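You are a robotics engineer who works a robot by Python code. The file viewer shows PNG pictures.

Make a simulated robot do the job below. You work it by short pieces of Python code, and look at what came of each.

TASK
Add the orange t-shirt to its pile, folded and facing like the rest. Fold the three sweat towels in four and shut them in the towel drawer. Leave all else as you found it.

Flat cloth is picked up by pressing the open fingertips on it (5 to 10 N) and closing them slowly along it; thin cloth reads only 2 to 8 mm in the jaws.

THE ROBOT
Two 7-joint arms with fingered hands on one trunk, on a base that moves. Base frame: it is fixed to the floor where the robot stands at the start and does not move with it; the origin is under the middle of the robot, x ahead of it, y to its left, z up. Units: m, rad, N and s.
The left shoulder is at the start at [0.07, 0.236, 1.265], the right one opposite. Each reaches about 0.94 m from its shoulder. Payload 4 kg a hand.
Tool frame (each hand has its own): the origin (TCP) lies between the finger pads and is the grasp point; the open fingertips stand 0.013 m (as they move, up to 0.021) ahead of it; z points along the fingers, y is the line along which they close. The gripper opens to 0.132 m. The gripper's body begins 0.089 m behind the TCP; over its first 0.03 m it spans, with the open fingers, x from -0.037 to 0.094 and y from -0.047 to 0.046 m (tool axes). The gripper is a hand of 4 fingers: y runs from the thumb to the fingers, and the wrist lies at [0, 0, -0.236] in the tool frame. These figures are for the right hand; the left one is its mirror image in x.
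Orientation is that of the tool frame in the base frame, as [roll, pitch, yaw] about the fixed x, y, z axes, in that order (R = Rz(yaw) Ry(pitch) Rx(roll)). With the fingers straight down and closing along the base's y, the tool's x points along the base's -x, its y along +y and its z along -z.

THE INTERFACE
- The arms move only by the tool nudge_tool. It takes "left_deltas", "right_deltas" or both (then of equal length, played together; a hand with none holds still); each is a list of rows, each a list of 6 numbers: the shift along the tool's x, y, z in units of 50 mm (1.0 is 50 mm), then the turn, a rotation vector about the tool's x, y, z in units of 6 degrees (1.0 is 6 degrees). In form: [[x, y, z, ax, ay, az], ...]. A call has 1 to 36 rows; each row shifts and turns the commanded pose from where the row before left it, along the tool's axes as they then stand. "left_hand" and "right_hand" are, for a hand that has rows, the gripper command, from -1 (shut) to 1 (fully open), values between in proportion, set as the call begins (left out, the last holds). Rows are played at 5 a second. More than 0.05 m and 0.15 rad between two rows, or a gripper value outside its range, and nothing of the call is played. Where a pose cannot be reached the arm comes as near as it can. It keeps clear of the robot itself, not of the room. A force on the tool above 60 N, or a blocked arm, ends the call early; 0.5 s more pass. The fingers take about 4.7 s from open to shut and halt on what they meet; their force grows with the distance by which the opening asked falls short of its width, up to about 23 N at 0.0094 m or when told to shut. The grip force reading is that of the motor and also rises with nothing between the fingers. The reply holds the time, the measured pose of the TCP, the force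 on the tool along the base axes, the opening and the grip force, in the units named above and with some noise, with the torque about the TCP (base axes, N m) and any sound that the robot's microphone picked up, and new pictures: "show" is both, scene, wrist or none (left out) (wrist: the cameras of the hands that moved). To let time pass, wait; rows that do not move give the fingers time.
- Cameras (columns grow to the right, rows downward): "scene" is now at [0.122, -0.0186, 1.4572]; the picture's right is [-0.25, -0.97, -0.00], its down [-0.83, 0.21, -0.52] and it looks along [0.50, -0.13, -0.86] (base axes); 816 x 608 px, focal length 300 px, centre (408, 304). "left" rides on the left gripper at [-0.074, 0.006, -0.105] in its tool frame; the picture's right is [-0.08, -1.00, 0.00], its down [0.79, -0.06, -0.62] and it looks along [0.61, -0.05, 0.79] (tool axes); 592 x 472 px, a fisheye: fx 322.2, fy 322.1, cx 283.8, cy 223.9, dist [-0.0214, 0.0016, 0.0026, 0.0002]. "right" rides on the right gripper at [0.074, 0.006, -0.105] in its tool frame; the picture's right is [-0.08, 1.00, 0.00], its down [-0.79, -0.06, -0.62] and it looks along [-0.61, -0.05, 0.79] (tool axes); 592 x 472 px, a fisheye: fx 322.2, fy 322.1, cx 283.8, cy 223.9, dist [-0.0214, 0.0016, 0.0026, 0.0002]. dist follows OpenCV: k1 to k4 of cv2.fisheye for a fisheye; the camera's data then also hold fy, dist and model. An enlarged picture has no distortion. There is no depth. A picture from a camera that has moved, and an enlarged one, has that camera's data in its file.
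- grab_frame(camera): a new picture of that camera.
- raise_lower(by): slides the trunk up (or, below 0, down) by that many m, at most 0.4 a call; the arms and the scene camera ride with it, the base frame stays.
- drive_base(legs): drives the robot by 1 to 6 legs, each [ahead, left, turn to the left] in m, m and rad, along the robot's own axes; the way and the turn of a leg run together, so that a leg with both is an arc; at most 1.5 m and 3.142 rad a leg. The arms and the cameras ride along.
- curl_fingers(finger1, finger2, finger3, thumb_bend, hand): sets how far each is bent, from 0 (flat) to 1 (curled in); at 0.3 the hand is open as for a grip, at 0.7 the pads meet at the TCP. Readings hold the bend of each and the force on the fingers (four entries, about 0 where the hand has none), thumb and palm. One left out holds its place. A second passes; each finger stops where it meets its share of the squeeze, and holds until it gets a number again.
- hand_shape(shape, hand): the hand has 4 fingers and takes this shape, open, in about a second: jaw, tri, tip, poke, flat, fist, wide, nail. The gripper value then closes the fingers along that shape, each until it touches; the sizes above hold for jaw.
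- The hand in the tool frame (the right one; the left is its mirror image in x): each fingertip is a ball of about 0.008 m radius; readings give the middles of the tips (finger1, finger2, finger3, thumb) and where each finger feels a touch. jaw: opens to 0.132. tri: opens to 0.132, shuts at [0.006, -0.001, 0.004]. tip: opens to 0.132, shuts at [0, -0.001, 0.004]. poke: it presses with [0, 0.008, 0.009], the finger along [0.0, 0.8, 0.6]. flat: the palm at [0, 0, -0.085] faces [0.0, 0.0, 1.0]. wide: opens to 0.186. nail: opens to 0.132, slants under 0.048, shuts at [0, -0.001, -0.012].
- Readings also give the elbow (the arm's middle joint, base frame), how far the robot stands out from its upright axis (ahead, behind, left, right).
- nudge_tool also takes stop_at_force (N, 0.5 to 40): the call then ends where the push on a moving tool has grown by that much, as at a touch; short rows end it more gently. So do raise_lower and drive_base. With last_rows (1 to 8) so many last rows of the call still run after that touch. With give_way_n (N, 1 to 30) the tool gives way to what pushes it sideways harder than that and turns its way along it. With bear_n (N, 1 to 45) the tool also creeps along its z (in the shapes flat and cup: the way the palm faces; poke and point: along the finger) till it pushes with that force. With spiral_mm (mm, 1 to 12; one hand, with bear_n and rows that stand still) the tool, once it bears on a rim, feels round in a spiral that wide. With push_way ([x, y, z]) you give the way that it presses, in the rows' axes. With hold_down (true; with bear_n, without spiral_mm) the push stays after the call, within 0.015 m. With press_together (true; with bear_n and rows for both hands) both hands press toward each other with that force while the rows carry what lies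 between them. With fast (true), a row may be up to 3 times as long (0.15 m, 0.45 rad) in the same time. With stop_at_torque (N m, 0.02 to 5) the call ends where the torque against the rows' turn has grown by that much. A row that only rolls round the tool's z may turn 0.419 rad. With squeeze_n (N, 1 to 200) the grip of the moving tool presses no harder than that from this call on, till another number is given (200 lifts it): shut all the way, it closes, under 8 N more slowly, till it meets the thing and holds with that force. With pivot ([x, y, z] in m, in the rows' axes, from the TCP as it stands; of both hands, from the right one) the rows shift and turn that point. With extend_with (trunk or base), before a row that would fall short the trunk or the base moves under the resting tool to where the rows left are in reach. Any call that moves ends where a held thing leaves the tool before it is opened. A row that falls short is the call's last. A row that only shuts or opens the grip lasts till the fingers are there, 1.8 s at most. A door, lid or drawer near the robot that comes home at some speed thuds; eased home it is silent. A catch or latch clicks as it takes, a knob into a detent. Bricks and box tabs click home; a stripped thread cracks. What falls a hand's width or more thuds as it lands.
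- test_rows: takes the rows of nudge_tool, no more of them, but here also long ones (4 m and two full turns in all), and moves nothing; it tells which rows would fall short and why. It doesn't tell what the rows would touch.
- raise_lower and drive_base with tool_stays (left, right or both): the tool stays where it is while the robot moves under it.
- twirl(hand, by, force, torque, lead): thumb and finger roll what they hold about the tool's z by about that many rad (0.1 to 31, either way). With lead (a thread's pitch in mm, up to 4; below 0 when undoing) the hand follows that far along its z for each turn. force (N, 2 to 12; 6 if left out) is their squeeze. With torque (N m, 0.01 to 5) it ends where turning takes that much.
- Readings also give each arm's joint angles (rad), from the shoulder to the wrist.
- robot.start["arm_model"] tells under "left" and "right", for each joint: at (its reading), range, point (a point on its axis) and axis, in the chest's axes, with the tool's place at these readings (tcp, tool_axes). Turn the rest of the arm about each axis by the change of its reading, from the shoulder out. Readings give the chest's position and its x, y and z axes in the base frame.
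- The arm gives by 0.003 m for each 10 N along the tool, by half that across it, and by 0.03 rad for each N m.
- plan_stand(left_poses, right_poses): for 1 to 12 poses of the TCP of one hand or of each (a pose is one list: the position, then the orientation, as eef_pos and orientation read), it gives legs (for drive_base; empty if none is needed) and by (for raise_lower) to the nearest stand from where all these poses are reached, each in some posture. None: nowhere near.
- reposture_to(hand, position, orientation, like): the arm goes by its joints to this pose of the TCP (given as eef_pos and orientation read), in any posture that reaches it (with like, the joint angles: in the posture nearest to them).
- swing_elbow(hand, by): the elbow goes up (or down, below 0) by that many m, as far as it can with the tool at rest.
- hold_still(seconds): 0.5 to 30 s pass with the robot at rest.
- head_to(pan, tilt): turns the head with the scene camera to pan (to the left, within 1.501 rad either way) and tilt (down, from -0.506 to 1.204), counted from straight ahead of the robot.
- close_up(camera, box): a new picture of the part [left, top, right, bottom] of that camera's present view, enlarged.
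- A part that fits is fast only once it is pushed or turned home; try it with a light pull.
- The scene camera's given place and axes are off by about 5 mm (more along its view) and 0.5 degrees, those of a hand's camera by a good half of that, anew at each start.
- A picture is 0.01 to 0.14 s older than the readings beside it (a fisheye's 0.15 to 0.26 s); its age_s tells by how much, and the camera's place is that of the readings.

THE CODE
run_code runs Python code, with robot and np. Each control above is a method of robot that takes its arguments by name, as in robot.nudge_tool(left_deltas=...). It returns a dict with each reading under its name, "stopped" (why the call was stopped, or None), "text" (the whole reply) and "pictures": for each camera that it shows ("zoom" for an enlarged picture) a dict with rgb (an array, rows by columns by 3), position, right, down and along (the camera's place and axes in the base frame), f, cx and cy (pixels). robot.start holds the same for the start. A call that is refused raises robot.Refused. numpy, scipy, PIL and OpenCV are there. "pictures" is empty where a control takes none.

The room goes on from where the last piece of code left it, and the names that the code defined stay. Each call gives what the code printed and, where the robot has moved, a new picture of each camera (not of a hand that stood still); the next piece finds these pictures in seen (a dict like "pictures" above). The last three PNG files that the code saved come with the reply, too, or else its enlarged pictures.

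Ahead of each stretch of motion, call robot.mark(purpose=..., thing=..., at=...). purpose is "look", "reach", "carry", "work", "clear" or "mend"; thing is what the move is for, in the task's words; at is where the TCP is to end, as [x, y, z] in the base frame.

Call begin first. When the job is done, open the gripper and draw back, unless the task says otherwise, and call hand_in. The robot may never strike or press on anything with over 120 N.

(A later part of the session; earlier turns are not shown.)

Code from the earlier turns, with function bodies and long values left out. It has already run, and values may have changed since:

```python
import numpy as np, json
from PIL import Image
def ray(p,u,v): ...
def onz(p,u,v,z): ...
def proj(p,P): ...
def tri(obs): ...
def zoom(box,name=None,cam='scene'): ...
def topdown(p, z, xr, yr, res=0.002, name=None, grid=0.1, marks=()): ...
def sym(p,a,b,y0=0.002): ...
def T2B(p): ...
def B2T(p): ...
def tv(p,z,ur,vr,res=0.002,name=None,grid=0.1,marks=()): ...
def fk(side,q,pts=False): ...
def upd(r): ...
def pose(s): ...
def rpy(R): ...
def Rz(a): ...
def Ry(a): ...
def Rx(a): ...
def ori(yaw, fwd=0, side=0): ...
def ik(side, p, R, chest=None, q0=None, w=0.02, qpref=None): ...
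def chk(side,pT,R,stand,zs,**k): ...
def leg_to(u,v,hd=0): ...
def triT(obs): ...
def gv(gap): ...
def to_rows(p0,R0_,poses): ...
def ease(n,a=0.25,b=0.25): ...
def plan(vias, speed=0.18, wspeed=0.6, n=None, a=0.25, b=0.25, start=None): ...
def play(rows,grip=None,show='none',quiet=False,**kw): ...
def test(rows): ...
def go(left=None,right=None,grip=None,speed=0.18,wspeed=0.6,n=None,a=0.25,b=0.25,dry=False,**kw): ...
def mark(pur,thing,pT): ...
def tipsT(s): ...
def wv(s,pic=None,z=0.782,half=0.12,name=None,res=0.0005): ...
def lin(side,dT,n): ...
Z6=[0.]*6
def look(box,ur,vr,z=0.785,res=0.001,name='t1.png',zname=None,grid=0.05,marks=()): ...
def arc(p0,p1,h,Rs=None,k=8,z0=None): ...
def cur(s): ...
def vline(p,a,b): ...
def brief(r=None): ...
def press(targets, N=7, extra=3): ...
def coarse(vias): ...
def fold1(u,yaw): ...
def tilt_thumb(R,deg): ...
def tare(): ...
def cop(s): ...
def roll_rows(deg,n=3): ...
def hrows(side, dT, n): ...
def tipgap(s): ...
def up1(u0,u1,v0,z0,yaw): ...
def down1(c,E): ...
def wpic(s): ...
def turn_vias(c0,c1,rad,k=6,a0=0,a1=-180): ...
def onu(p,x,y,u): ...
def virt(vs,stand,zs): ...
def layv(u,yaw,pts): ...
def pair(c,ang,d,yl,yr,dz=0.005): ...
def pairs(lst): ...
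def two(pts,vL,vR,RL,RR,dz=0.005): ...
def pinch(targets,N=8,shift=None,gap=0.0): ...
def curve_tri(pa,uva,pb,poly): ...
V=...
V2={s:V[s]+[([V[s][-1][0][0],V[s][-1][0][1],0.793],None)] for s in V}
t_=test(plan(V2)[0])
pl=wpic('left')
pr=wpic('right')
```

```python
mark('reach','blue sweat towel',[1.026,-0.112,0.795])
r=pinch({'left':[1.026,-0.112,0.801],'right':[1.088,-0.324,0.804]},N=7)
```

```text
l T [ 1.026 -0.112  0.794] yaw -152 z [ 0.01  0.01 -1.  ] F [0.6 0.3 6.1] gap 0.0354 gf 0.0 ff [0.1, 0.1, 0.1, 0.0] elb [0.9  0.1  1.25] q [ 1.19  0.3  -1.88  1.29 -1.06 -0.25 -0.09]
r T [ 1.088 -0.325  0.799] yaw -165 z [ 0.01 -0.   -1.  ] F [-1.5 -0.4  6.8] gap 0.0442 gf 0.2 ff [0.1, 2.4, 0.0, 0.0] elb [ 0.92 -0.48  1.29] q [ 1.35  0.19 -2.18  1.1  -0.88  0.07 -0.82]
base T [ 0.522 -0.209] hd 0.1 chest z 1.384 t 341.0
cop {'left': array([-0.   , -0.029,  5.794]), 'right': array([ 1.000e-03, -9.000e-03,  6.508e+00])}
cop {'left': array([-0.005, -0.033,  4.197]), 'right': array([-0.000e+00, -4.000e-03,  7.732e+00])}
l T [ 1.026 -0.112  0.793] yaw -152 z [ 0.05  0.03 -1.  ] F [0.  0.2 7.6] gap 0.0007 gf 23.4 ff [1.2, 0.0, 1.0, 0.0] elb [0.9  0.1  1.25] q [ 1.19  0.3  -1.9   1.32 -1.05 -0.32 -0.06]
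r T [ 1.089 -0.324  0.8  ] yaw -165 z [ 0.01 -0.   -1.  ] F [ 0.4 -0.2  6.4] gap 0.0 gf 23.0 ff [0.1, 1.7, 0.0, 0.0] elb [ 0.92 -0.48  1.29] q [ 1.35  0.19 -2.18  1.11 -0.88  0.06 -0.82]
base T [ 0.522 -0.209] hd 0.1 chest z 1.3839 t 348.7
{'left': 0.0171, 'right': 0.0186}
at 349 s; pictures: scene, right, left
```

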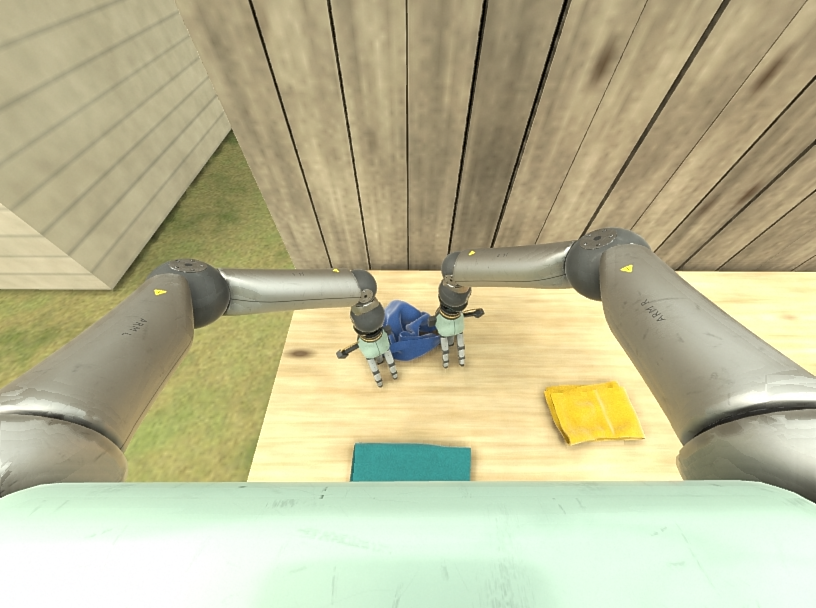

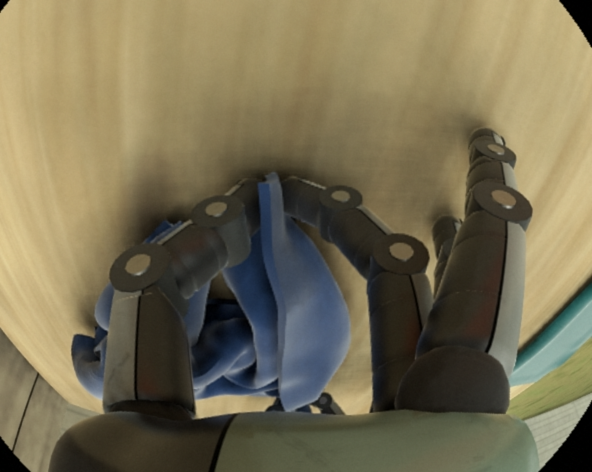

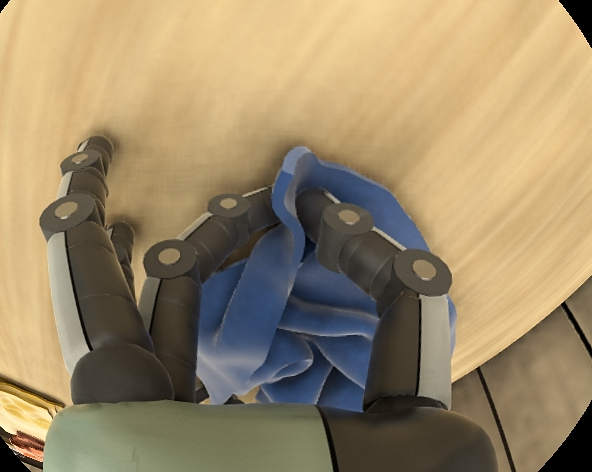

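```python
RL=ori(-178);RR=ori(182)
for zt in (1.10,1.14,1.18):
    rows,out=plan({'left':[([1.03,-0.108,0.86],None),([1.01,-0.095,zt],RL)],'right':[([1.08,-0.326,0.865],None),([1.016,-0.335,zt+0.006],RR)]},speed=0.16)
    t=test(rows); print(zt,len(rows['left']),t['text'][:400] if t else None)
```

```text
TEST 13 rows: every row is in reach
left fingertips at the last pose, as now bent (base frame): [[0.93, 0.045, 1.094], [1.009, 0.035, 1.092], [0.938, 0.0, 1.094], [1.025, 0.037, 1.094]]
right fingertips at the last pose, as now bent (base frame): [[0.97, -0.239, 1.102], [1.044, -0.204, 1.097], [0.969, -0.193, 1.099], [1.062, -0.201, 1.099]]
1.1 13 every row is in reach
left fingertips at the last pose, as now bent (base frame): [[0.93, 0.045, 1.094], [1.009, 0.035, 1.092], [0.938, 0.0, 1.094], [1.025, 0.037, 1.094]]
right fingertips at the last pose, as now bent (base frame): [[0.97, -0.239, 1.102], [1.044, -0.204, 1.097], [0.969, -0.193, 1.099], [1.062, -0.201, 1.099]]
TEST 15 rows: every row is in reach
left fingertips at the last pose, as now bent (base frame): [[0.93, 0.045, 1.134], [1.008, 0.035, 1.133], [0.938, 0.0, 1.134], [1.025, 0.037, 1.135]]
right fingertips at the last pose, as now bent (base frame): [[0.97, -0.24, 1.142], [1.044, -0.204, 1.137], [0.97, -0.193, 1.139], [1.062, -0.201, 1.139]]
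1.14 15 every row is in reach
left fingertips at the last pose, as now bent (base frame): [[0.93, 0.045, 1.134], [1.008, 0.035, 1.133], [0.938, 0.0, 1.134], [1.025, 0.037, 1.135]]
right fingertips at the last pose, as now bent (base frame): [[0.97, -0.24, 1.142], [1.044, -0.204, 1.137], [0.97, -0.193, 1.139], [1.062, -0.201, 1.139]]
TEST 16 rows: every row is in reach
left fingertips at the last pose, as now bent (base frame): [[0.93, 0.045, 1.174], [1.008, 0.034, 1.172], [0.938, 0.0, 1.174], [1.025, 0.037, 1.174]]
right fingertips at the last pose, as now bent (base frame): [[0.97, -0.24, 1.182], [1.044, -0.204, 1.177], [0.97, -0.193, 1.179], [1.062, -0.201, 1.179]]
1.18 16 every row is in reach
left fingertips at the last pose, as now bent (base frame): [[0.93, 0.045, 1.174], [1.008, 0.034, 1.172], [0.938, 0.0, 1.174], [1.025, 0.037, 1.174]]
right fingertips at the last pose, as now bent (base frame): [[0.97, -0.24, 1.182], [1.044, -0.204, 1.177], [0.97, -0.193, 1.179], [1.062, -0.201, 1.179]]
at 349 s; pictures: scene
```

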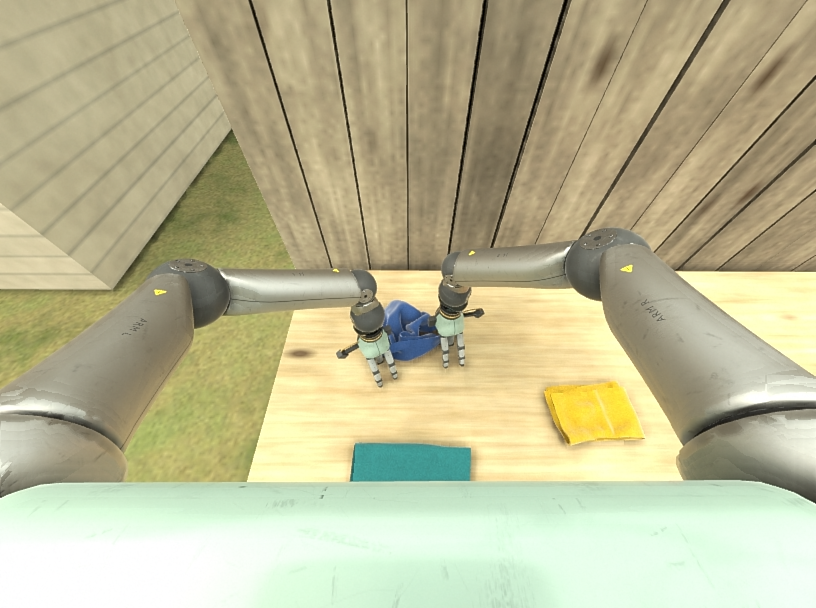

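```python
mark('work','blue sweat towel',[1.02,-0.095,1.16])
rows,out=plan({'left':[([1.03,-0.108,0.86],None),([1.02,-0.095,1.16],RL)],'right':[([1.08,-0.326,0.865],None),([1.026,-0.335,1.166],RR)]},speed=0.14)
r=play(rows); print(tipgap('left'),tipgap('right'))
Z=zoom([280,130,540,400],'z.png')
```

```text
l T [ 1.019 -0.095  1.158] yaw -178 z [ 0.  0. -1.] F [ 0.6 -1.3 -0.2] gap 0.0007 gf 22.8 ff [0.0, 0.0, 0.0, 0.0] elb [0.88 0.15 1.54] q [ 2.12  0.44 -2.01  1.89 -1.23  0.4  -0.12]
r T [ 1.026 -0.337  1.163] yaw -178 z [-0.    0.01 -1.  ] F [ 0.1  1.1 -0.2] gap 0.0 gf 23.1 ff [0.0, 0.0, 0.1, 0.0] elb [ 0.87 -0.58  1.54] q [ 2.12  0.48 -2.02  1.88 -1.25  0.41 -0.26]
base T [ 0.522 -0.209] hd 0.1 chest z 1.3832 t 352.7
0.0171 0.0161
at 353 s; pictures: scene, right, left, z.png
```

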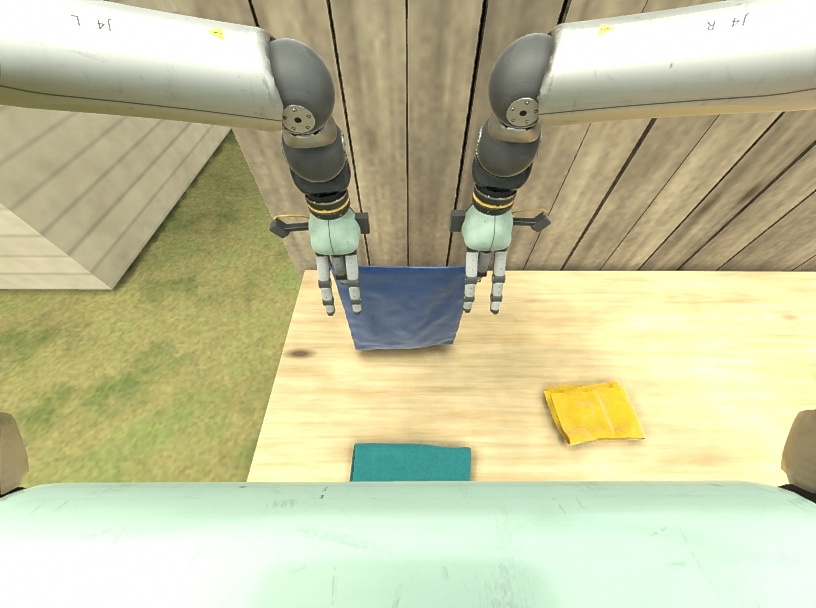

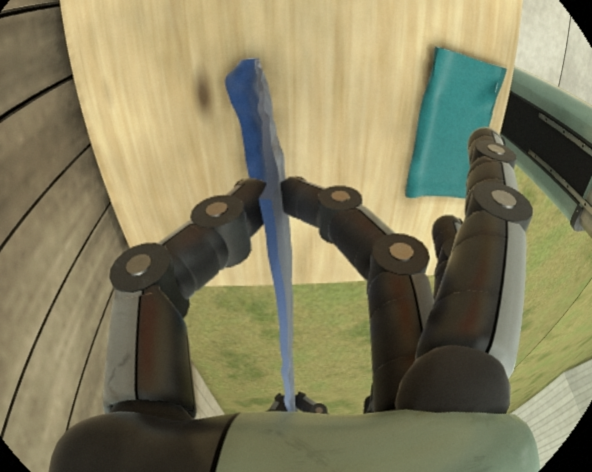

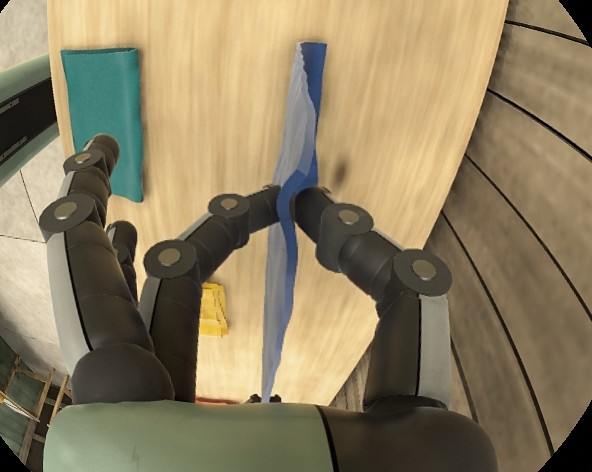

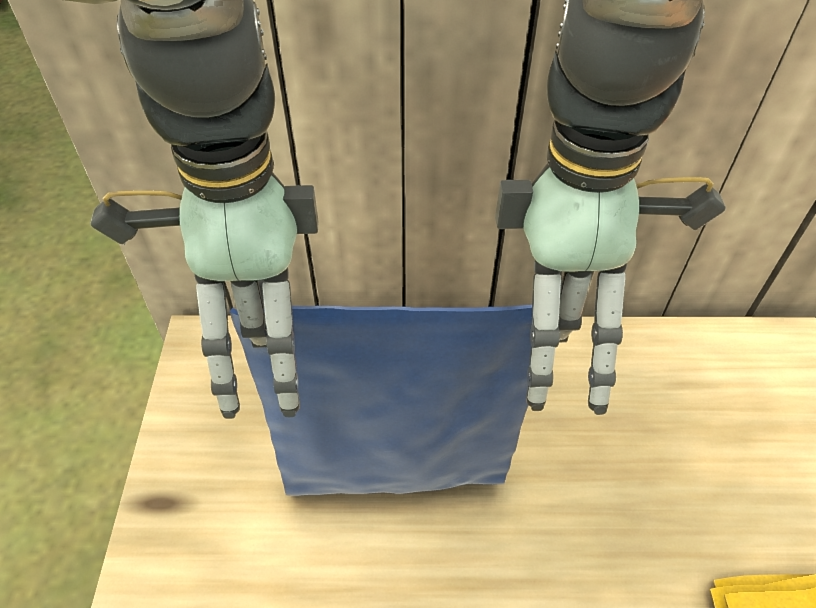

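```python
for xy in [(287,494),(505,483),(400,492),(232,308),(400,308),(530,306)]:
    print(xy,onu(Z,*xy,1.022))
print('BL',triT([(Z,287,494),(seen['left'],301,43)]))
print('BL',triT([(Z,287,494),(seen['left'],326,44)]))
print('BR',triT([(Z,505,483),(seen['right'],257,60)]))
print('BR',triT([(Z,505,483),(seen['right'],228,78)]))
a=robot.close_up(camera='left',box=[230,20,390,240])['pictures']['zoom']; b=robot.close_up(camera='right',box=[180,20,340,240])['pictures']['zoom']
Image.fromarray(np.hstack([a['rgb'],b['rgb']])).save('w.png')
```

```text
(287, 494) [ 1.022      -0.06618195  0.84763261]
(505, 483) [ 1.022      -0.32524413  0.87642623]
(400, 492) [ 1.022      -0.20233254  0.85318779]
(232, 308) [ 1.022      -0.06812595  1.17682597]
(400, 308) [ 1.022      -0.20367765  1.17699681]
(530, 306) [ 1.022      -0.30813554  1.17948922]
BL (array([ 1.0391, -0.0612,  0.8155]), array([0.0014, 0.0014]))
BL (array([ 1.0756, -0.056 ,  0.7549]), array([0.0101, 0.0101]))
BR (array([ 1.0623, -0.3385,  0.7993]), array([0.0003, 0.0003]))
BR (array([ 1.0922, -0.3272,  0.7802]), array([0.0232, 0.0232]))
at 354 s; pictures: w.png
```

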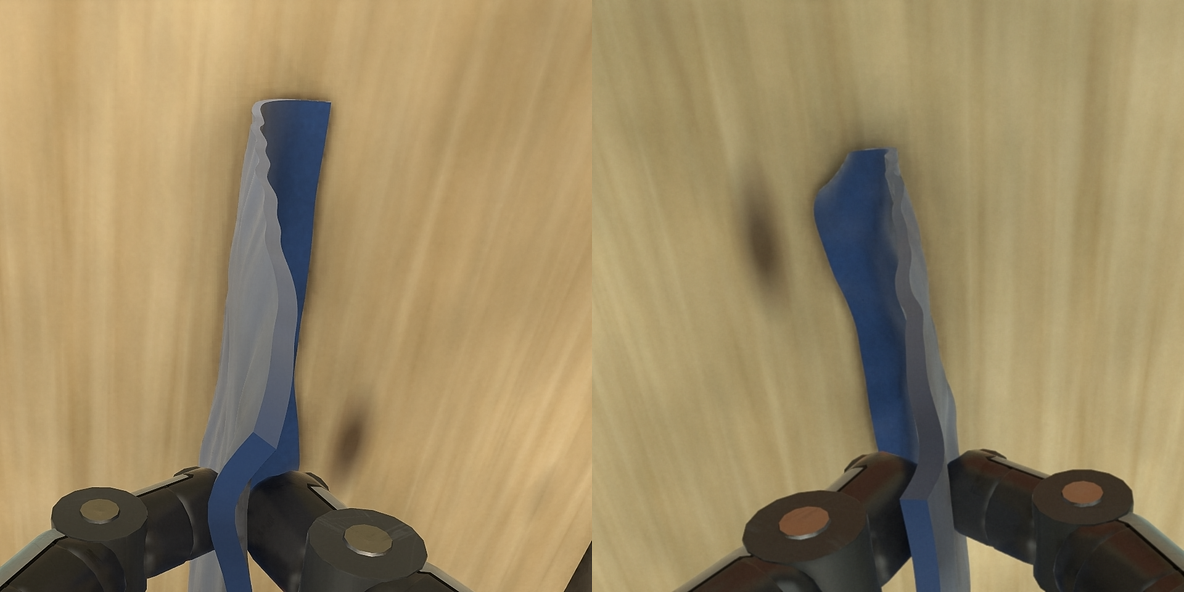

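```python
a=robot.close_up(camera='left',box=[270,20,350,100])['pictures']['zoom']; b=robot.close_up(camera='right',box=[205,35,285,115])['pictures']['zoom']
Image.fromarray(np.hstack([a['rgb'],b['rgb']])).save('w.png')
print(a['rgb'].shape)
tv(seen['right'],0.786,(0.95,1.2),(-0.42,-0.0),0.0005,'t1.png',0.05); tv(seen['left'],0.783,(0.95,1.2),(-0.42,-0.0),0.0005,'t2.png',0.05);
```

```text
(592, 592, 3)
at 354 s; pictures: w.png, t1.png, t2.png
```

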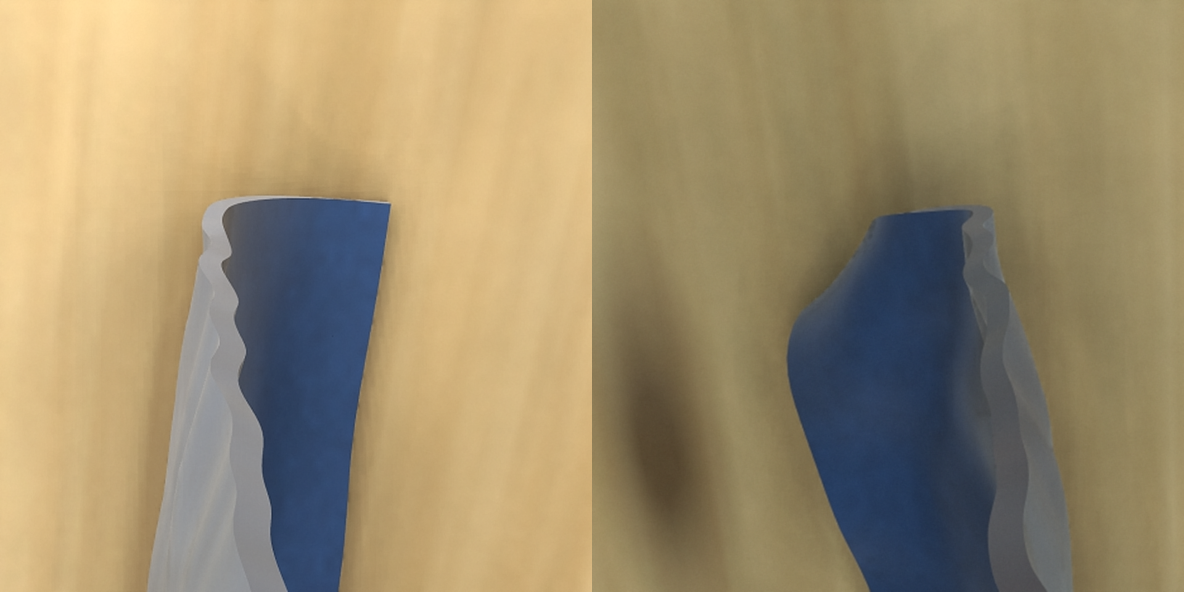

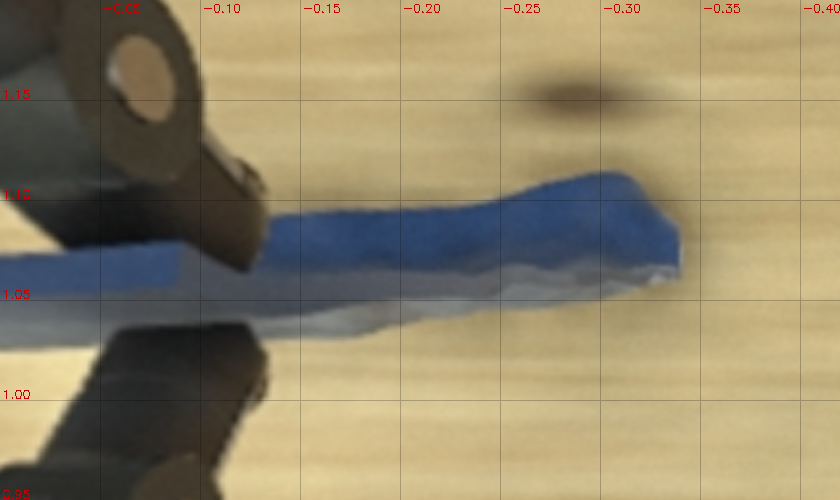

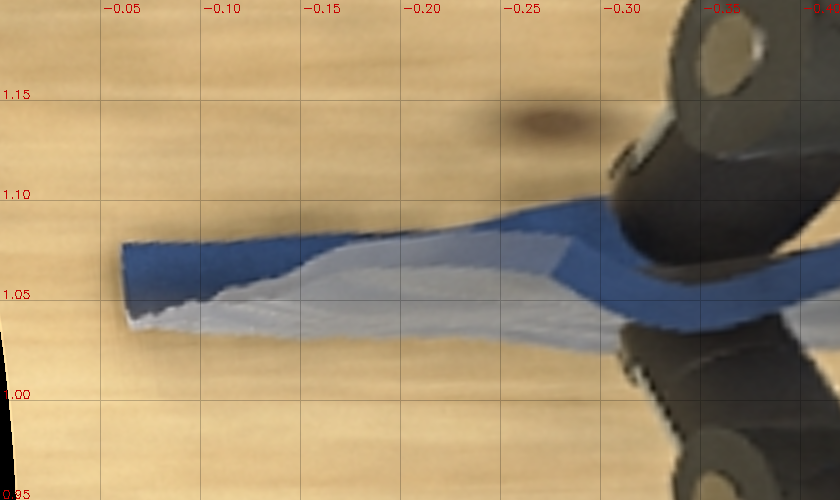

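```python
for uu in (0.84,0.88):
  rows,out=plan({'left':[([0.99,-0.096,1.235],None),([uu,-0.096,1.245],None)],'right':[([0.996,-0.335,1.241],None),([uu+0.006,-0.335,1.251],None)]},speed=0.12)
  t=robot.test_rows(**{s+'_deltas':rows[s] for s in rows}); print(uu,t['text'][:600])
```

```text
0.84 every row is in reach
left fingertips at the last pose, as now bent (base frame): [[0.765, 0.023, 1.24], [0.841, 0.013, 1.239], [0.772, -0.022, 1.24], [0.858, 0.015, 1.241]]
right fingertips at the last pose, as now bent (base frame): [[0.802, -0.259, 1.25], [0.877, -0.223, 1.245], [0.801, -0.212, 1.247], [0.893, -0.22, 1.247]]
0.88 every row is in reach
left fingertips at the last pose, as now bent (base frame): [[0.804, 0.028, 1.24], [0.881, 0.017, 1.239], [0.812, -0.017, 1.24], [0.898, 0.02, 1.241]]
right fingertips at the last pose, as now bent (base frame): [[0.841, -0.254, 1.25], [0.917, -0.218, 1.245], [0.841, -0.207, 1.247], [0.933, -0.215, 1.247]]
at 354 s; pictures: scene
```

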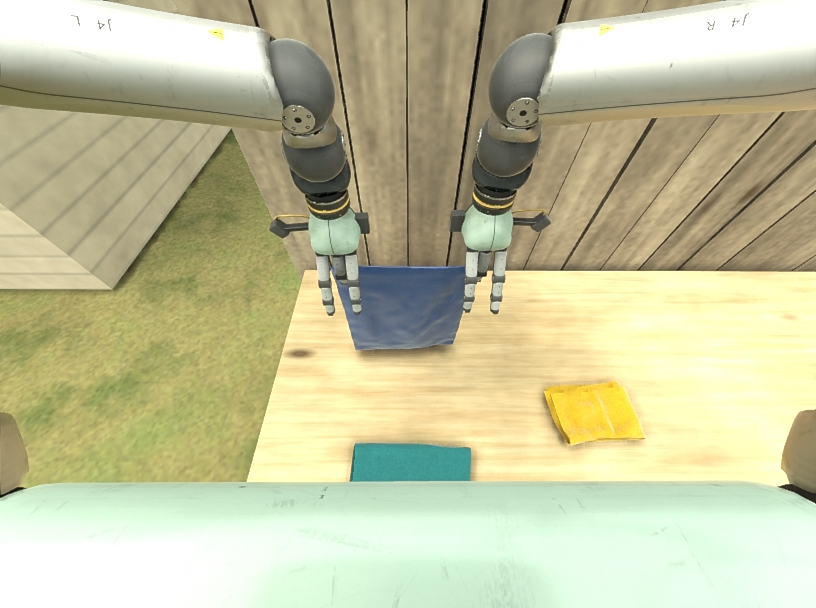

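```python
mark('carry','blue sweat towel',[0.84,-0.096,1.245])
rows,out=plan({'left':[([0.99,-0.096,1.235],None),([0.84,-0.096,1.245],None)],'right':[([0.996,-0.335,1.241],None),([0.846,-0.335,1.251],None)]},speed=0.11,b=0.4)
r=play(rows); print(tipgap('left'),tipgap('right'))
Z=zoom([230,170,600,480],'z.png')
```

```text
l T [ 0.841 -0.095  1.244] yaw -178 z [-0. -0. -1.] F [ 0.7 -0.8  0.1] gap 0.0007 gf 22.9 ff [0.0, 0.0, 0.0, 0.1] elb [0.79 0.19 1.62] q [ 2.44  0.58 -1.8   2.45 -1.15  0.66  0.39]
r T [ 0.845 -0.334  1.25 ] yaw -178 z [-0.    0.01 -1.  ] F [ 0.2  0.5 -0.3] gap 0.0 gf 23.1 ff [0.0, 0.1, 0.0, 0.0] elb [ 0.78 -0.62  1.61] q [ 2.47  0.64 -1.83  2.45 -1.17  0.68  0.26]
base T [ 0.522 -0.209] hd 0.1 chest z 1.384 t 357.6
0.0171 0.0161
at 358 s; pictures: scene, right, left, z.png
```

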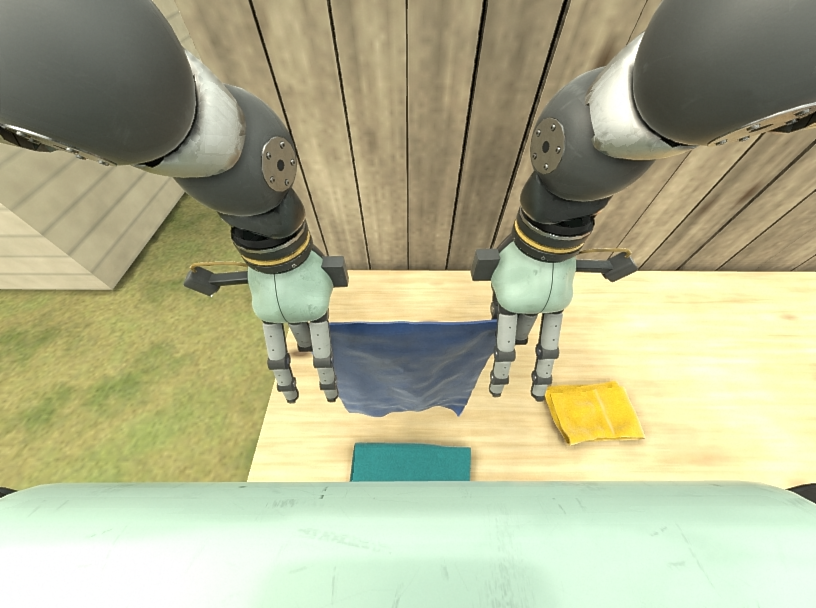

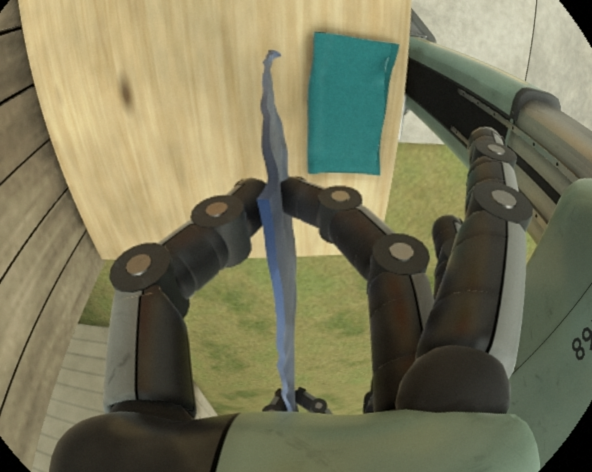

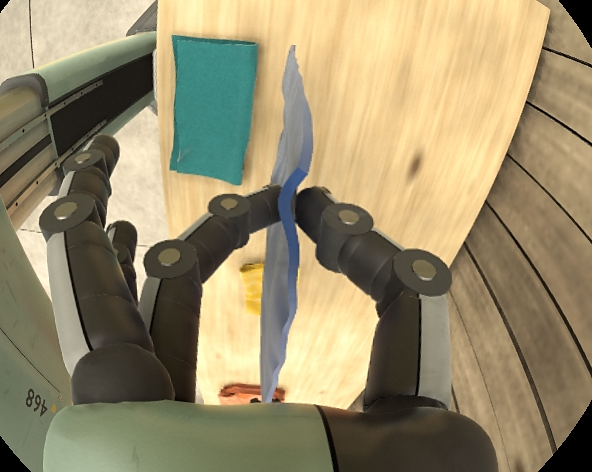

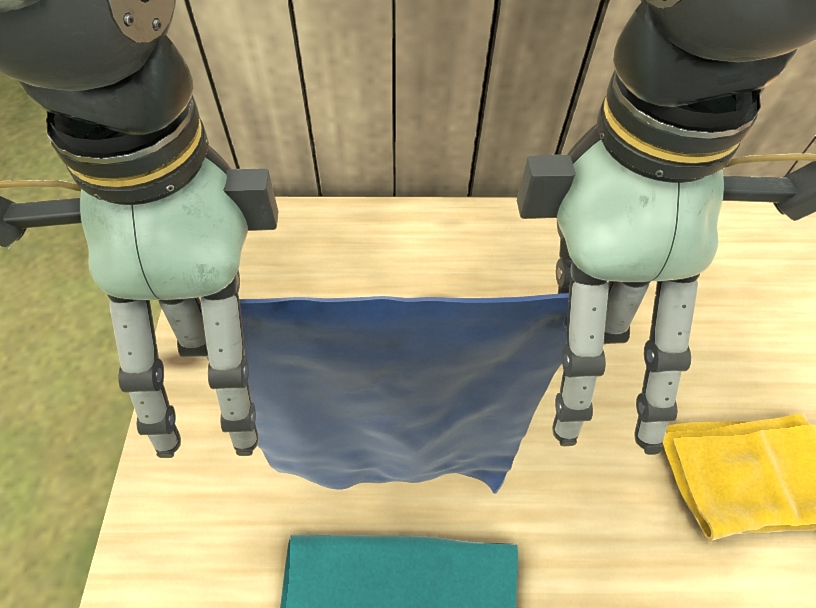

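```python
import time
time.sleep(1.5)
Z=zoom([320,300,520,450],'z.png')
a=robot.close_up(camera='left',box=[240,0,350,110])['pictures']['zoom']; b=robot.close_up(camera='right',box=[215,0,325,110])['pictures']['zoom']
Image.fromarray(np.hstack([a['rgb'],b['rgb']])).save('w.png')
```

```text
at 361 s; pictures: z.png, w.png
```

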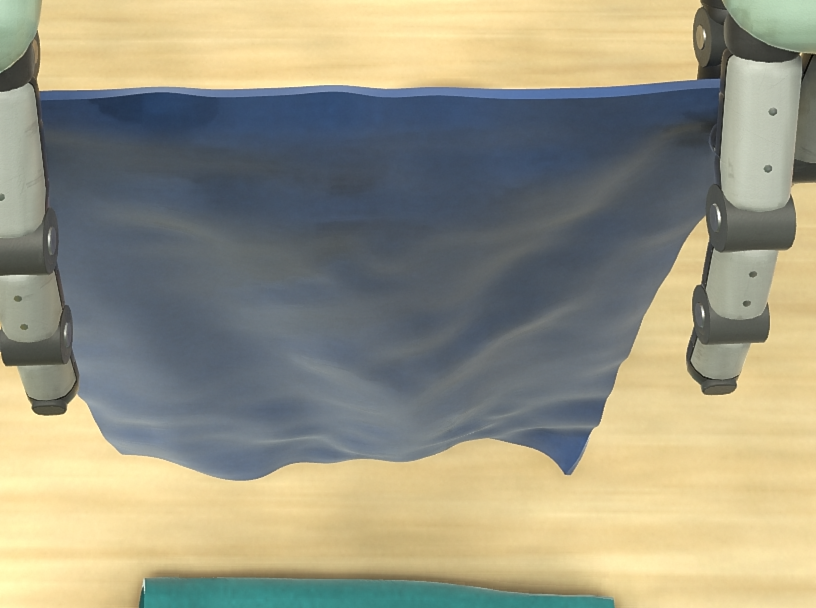

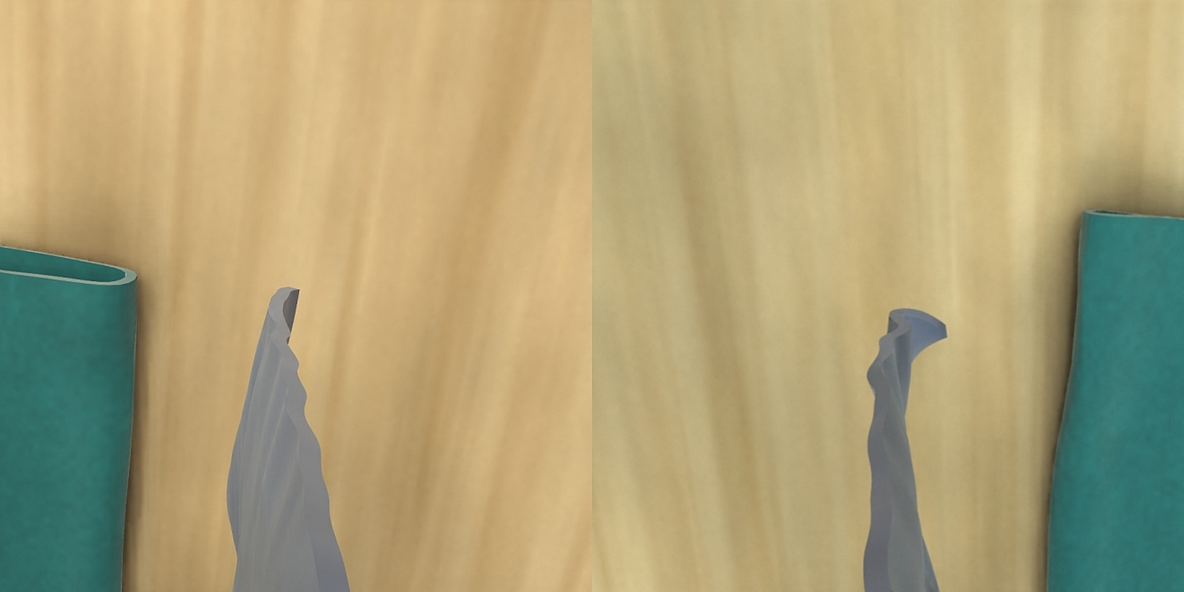

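```python
print('BL',triT([(Z,121,453),(a,299,290)]), triT([(Z,121,453),(a,282,290)]))
print('BR',triT([(Z,568,475),(b,946-592,335)]))
for xy in [(100,95),(400,93),(700,85)]: print(onu(Z,*xy,0.843))
for xy in [(121,453),(400,461),(568,475)]: print(onu(Z,*xy,0.843))
```

```text
BL (array([ 0.8547, -0.07  ,  0.8602]), array([0.0031, 0.0031])) (array([ 0.8501, -0.0708,  0.8707]), array([0.001, 0.001]))
BR (array([ 0.847 , -0.3321,  0.8315]), array([0.0009, 0.0009]))
[ 0.843      -0.12841036  1.26945714]
[ 0.843      -0.21906123  1.27074578]
[ 0.843      -0.30839441  1.27539871]
[ 0.843      -0.07453164  0.8930215 ]
[ 0.843      -0.22972022  0.87788316]
[ 0.843      -0.32859745  0.84929335]
at 361 s; pictures: none, as the robot has not moved
```

```python
mark('work','blue sweat towel',[1.05,-0.096,0.98])
pts=[(0.828,1.208),(0.85,1.177),(0.90,1.135),(0.98,1.058),(1.05,0.98)]
V={'left':[([u,-0.096,z],None) for u,z in pts],'right':[([u+0.006,-0.335,z+0.006],None) for u,z in pts]}
rows,out=plan(V,speed=0.12,b=0.3)
t=robot.test_rows(**{s+'_deltas':rows[s] for s in rows}); print(t['text'][:100])
if 'every row is in reach' in t['text']:
    r=play(rows); print(tipgap('left'),tipgap('right'))
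    p,Z=look(None,(0.72,1.2),(-0.5,0.08),z=0.783,res=0.0007,zname='z.png')
```

```text
every row is in reach
left fingertips at the last pose, as now bent (base frame): [[0.973, 0.049, 0.
l T [ 1.051 -0.096  0.981] yaw -178 z [ 0.  0. -1.] F [ 0.4 -0.8  0.2] gap 0.0007 gf 23.0 ff [0.0, 0.1, 0.1, 0.1] elb [0.92 0.12 1.43] q [ 1.76  0.35 -2.13  1.66 -1.06  0.12 -0.24]
r T [ 1.057 -0.338  0.987] yaw -178 z [-0.  0. -1.] F [ 0.1  0.7 -0.2] gap 0.0 gf 22.8 ff [0.1, 0.1, 0.0, 0.0] elb [ 0.92 -0.55  1.44] q [ 1.78  0.4  -2.15  1.67 -1.05  0.14 -0.34]
base T [ 0.522 -0.209] hd 0.1 chest z 1.3838 t 365.5
0.0171 0.0161
at 366 s; pictures: scene, right, left, z.png, t1.png
```

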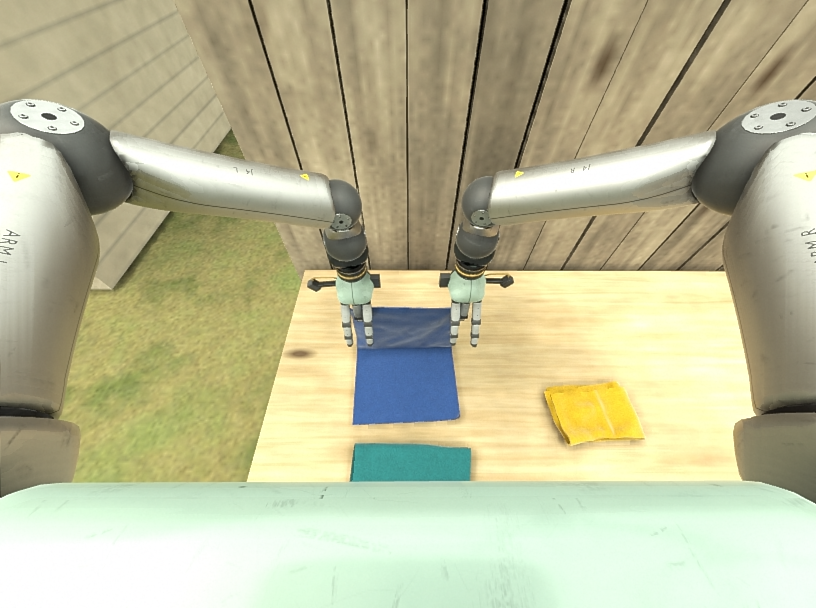

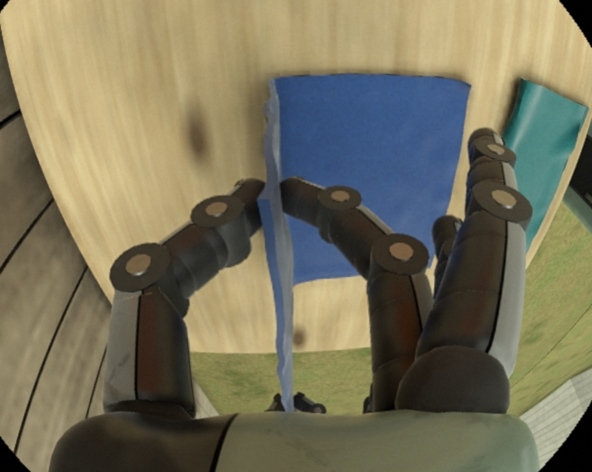

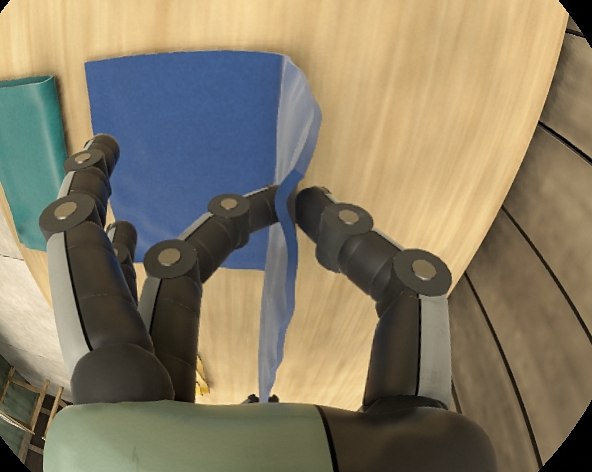

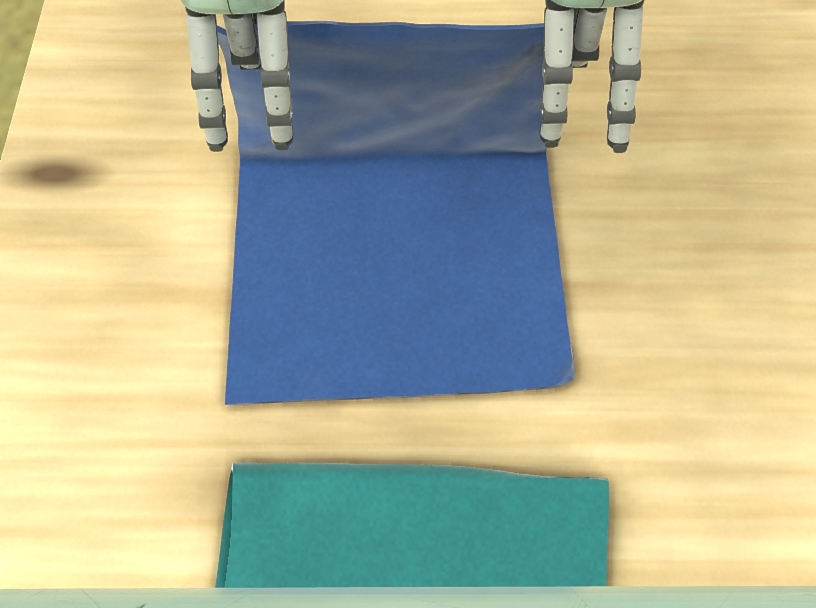

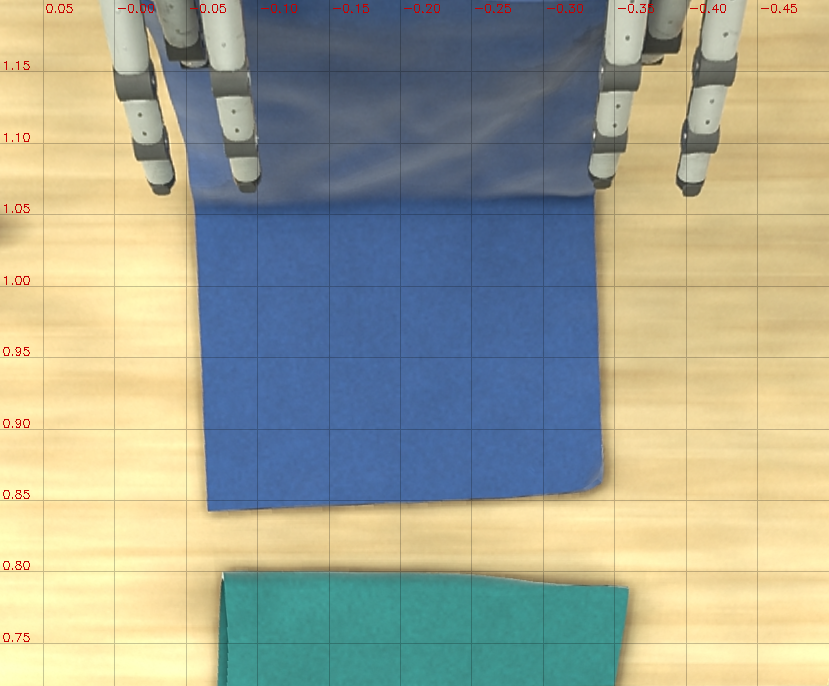

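```python
mark('work','blue sweat towel',[0.885,-0.096,0.806])
pts=[(1.0,0.943,0.3),(0.94,0.883,0.7),(0.90,0.832,1),(0.885,0.806,1)]
V={'left':[([u,-0.096,z],None) for u,z,f in pts],'right':[([u+0.006+0.011*f,-0.336,z+0.006],None) for u,z,f in pts]}
rows,out=plan(V,speed=0.10,b=0.35)
t=robot.test_rows(**{s+'_deltas':rows[s] for s in rows}); print(t['text'][:100])
if 'every row is in reach' in t['text']:
    r=play(rows); print(tipgap('left'),tipgap('right'))
    p,Z=look(None,(0.72,1.2),(-0.5,0.08),z=0.787,res=0.0007,zname='z.png')
```

```text
every row is in reach
left fingertips at the last pose, as now bent (base frame): [[0.809, 0.028, 0.
l T [ 0.885 -0.096  0.807] yaw -178 z [ 0.    0.01 -1.  ] F [ 0.7 -0.7  0.3] gap 0.0007 gf 23.6 ff [0.0, 0.0, 0.1, 0.0] elb [0.91 0.14 1.28] q [ 1.31  0.39 -2.17  1.83 -0.94 -0.41 -0.15]
r T [ 0.901 -0.336  0.812] yaw -178 z [-0.  0. -1.] F [0.3 0.8 0.2] gap 0.0 gf 22.9 ff [0.0, 0.0, 0.1, 0.0] elb [ 0.91 -0.56  1.3 ] q [ 1.37  0.42 -2.23  1.83 -0.88 -0.35 -0.26]
base T [ 0.522 -0.209] hd 0.1 chest z 1.3839 t 369.8
0.0171 0.0161
at 370 s; pictures: scene, right, left, z.png, t1.png
```

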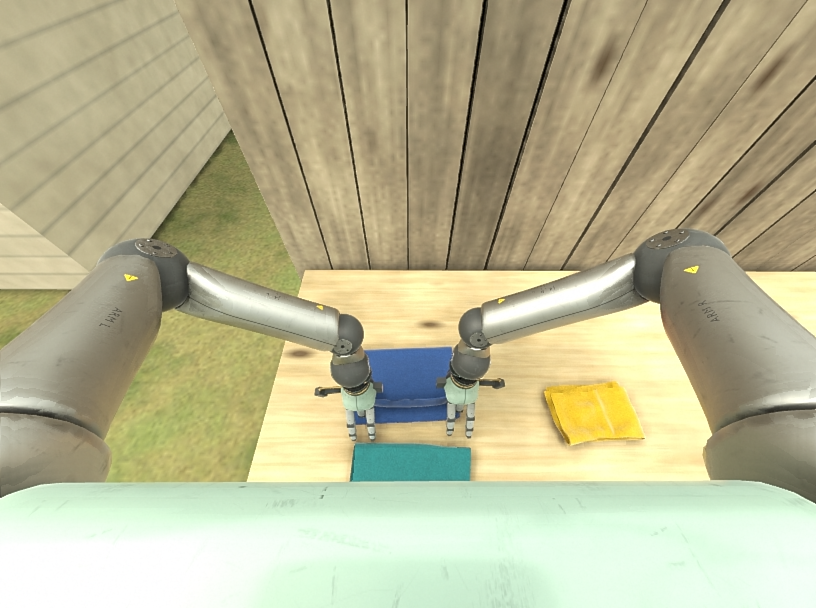

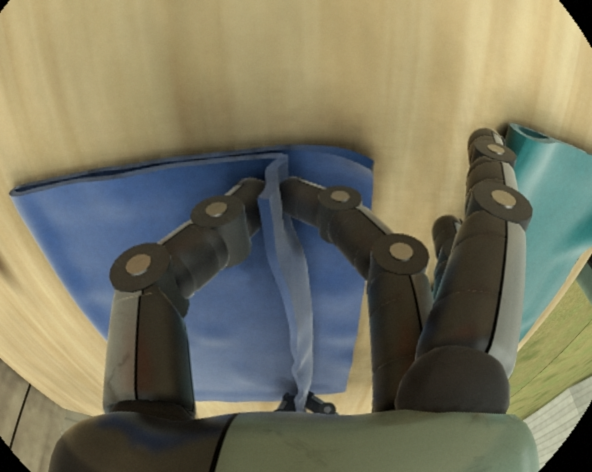

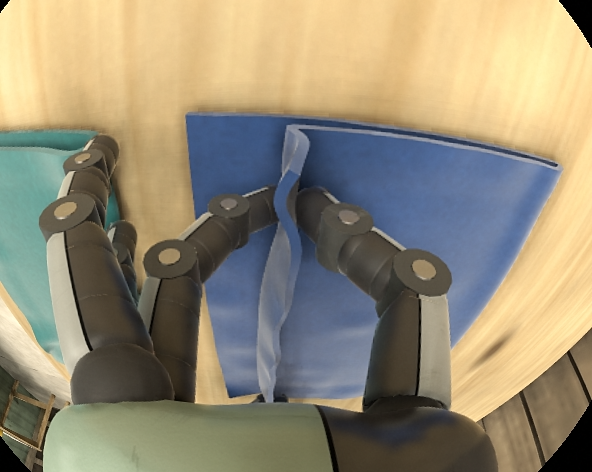

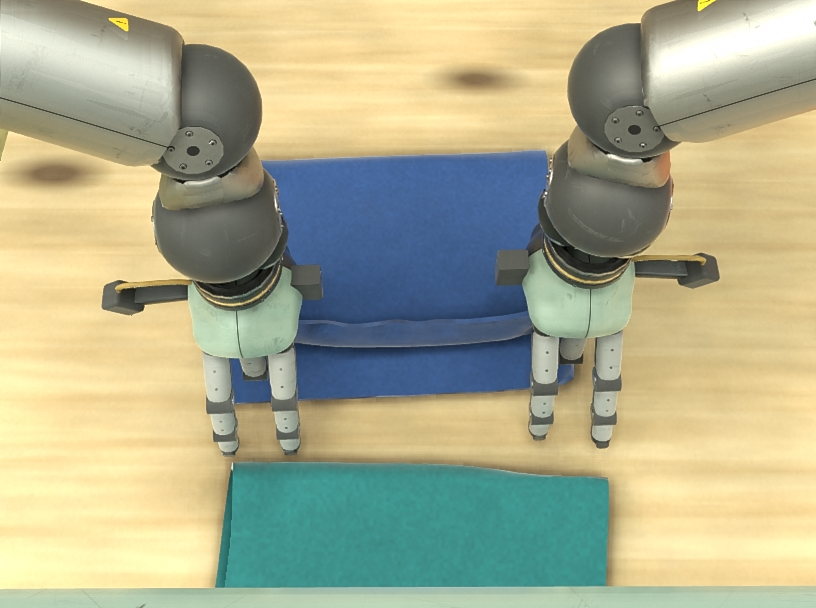

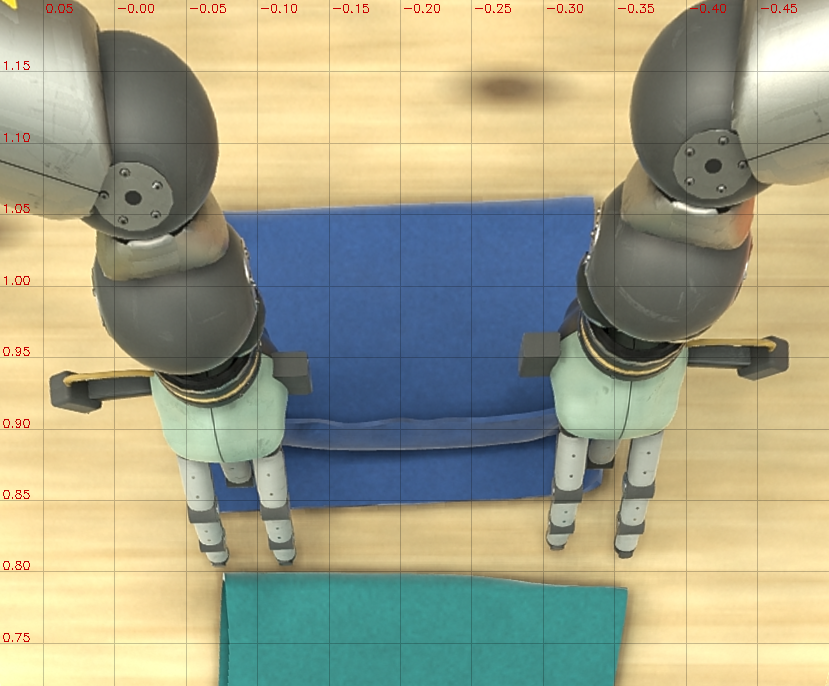

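```python
mark('clear','blue sweat towel',[0.85,-0.09,0.89])
rows,out=plan({'left':[([0.872,-0.096,0.812],None),([0.852,-0.094,0.832],None),([0.845,-0.09,0.89],None)],'right':[([0.888,-0.336,0.817],None),([0.868,-0.338,0.837],None),([0.86,-0.342,0.895],None)]},speed=0.07)
rows={s:[Z6]*4+rows[s] for s in rows}
r=play(rows,grip={'left':0.034,'right':0.034})
p,Z=look(None,(0.72,1.2),(-0.5,0.08),z=0.787,res=0.0007,zname='z.png')
```

```text
l T [ 0.846 -0.089  0.89 ] yaw -178 z [ 0.    0.01 -1.  ] F [ 0.5 -0.5  0.1] gap 0.0345 gf 0.1 ff [0.0, 0.1, 0.0, 0.1] elb [0.91 0.16 1.32] q [ 1.44  0.45 -2.11  2.15 -1.12 -0.42  0.09]
r T [ 0.86  -0.342  0.895] yaw -178 z [-0.  0. -1.] F [ 0.1  0.6 -0.2] gap 0.0352 gf 0.1 ff [0.0, 0.1, 0.0, 0.0] elb [ 0.91 -0.58  1.35] q [ 1.52  0.49 -2.19  2.15 -1.03 -0.37 -0.03]
base T [ 0.522 -0.209] hd 0.1 chest z 1.3835 t 374.0
at 374 s; pictures: scene, right, left, z.png, t1.png
```

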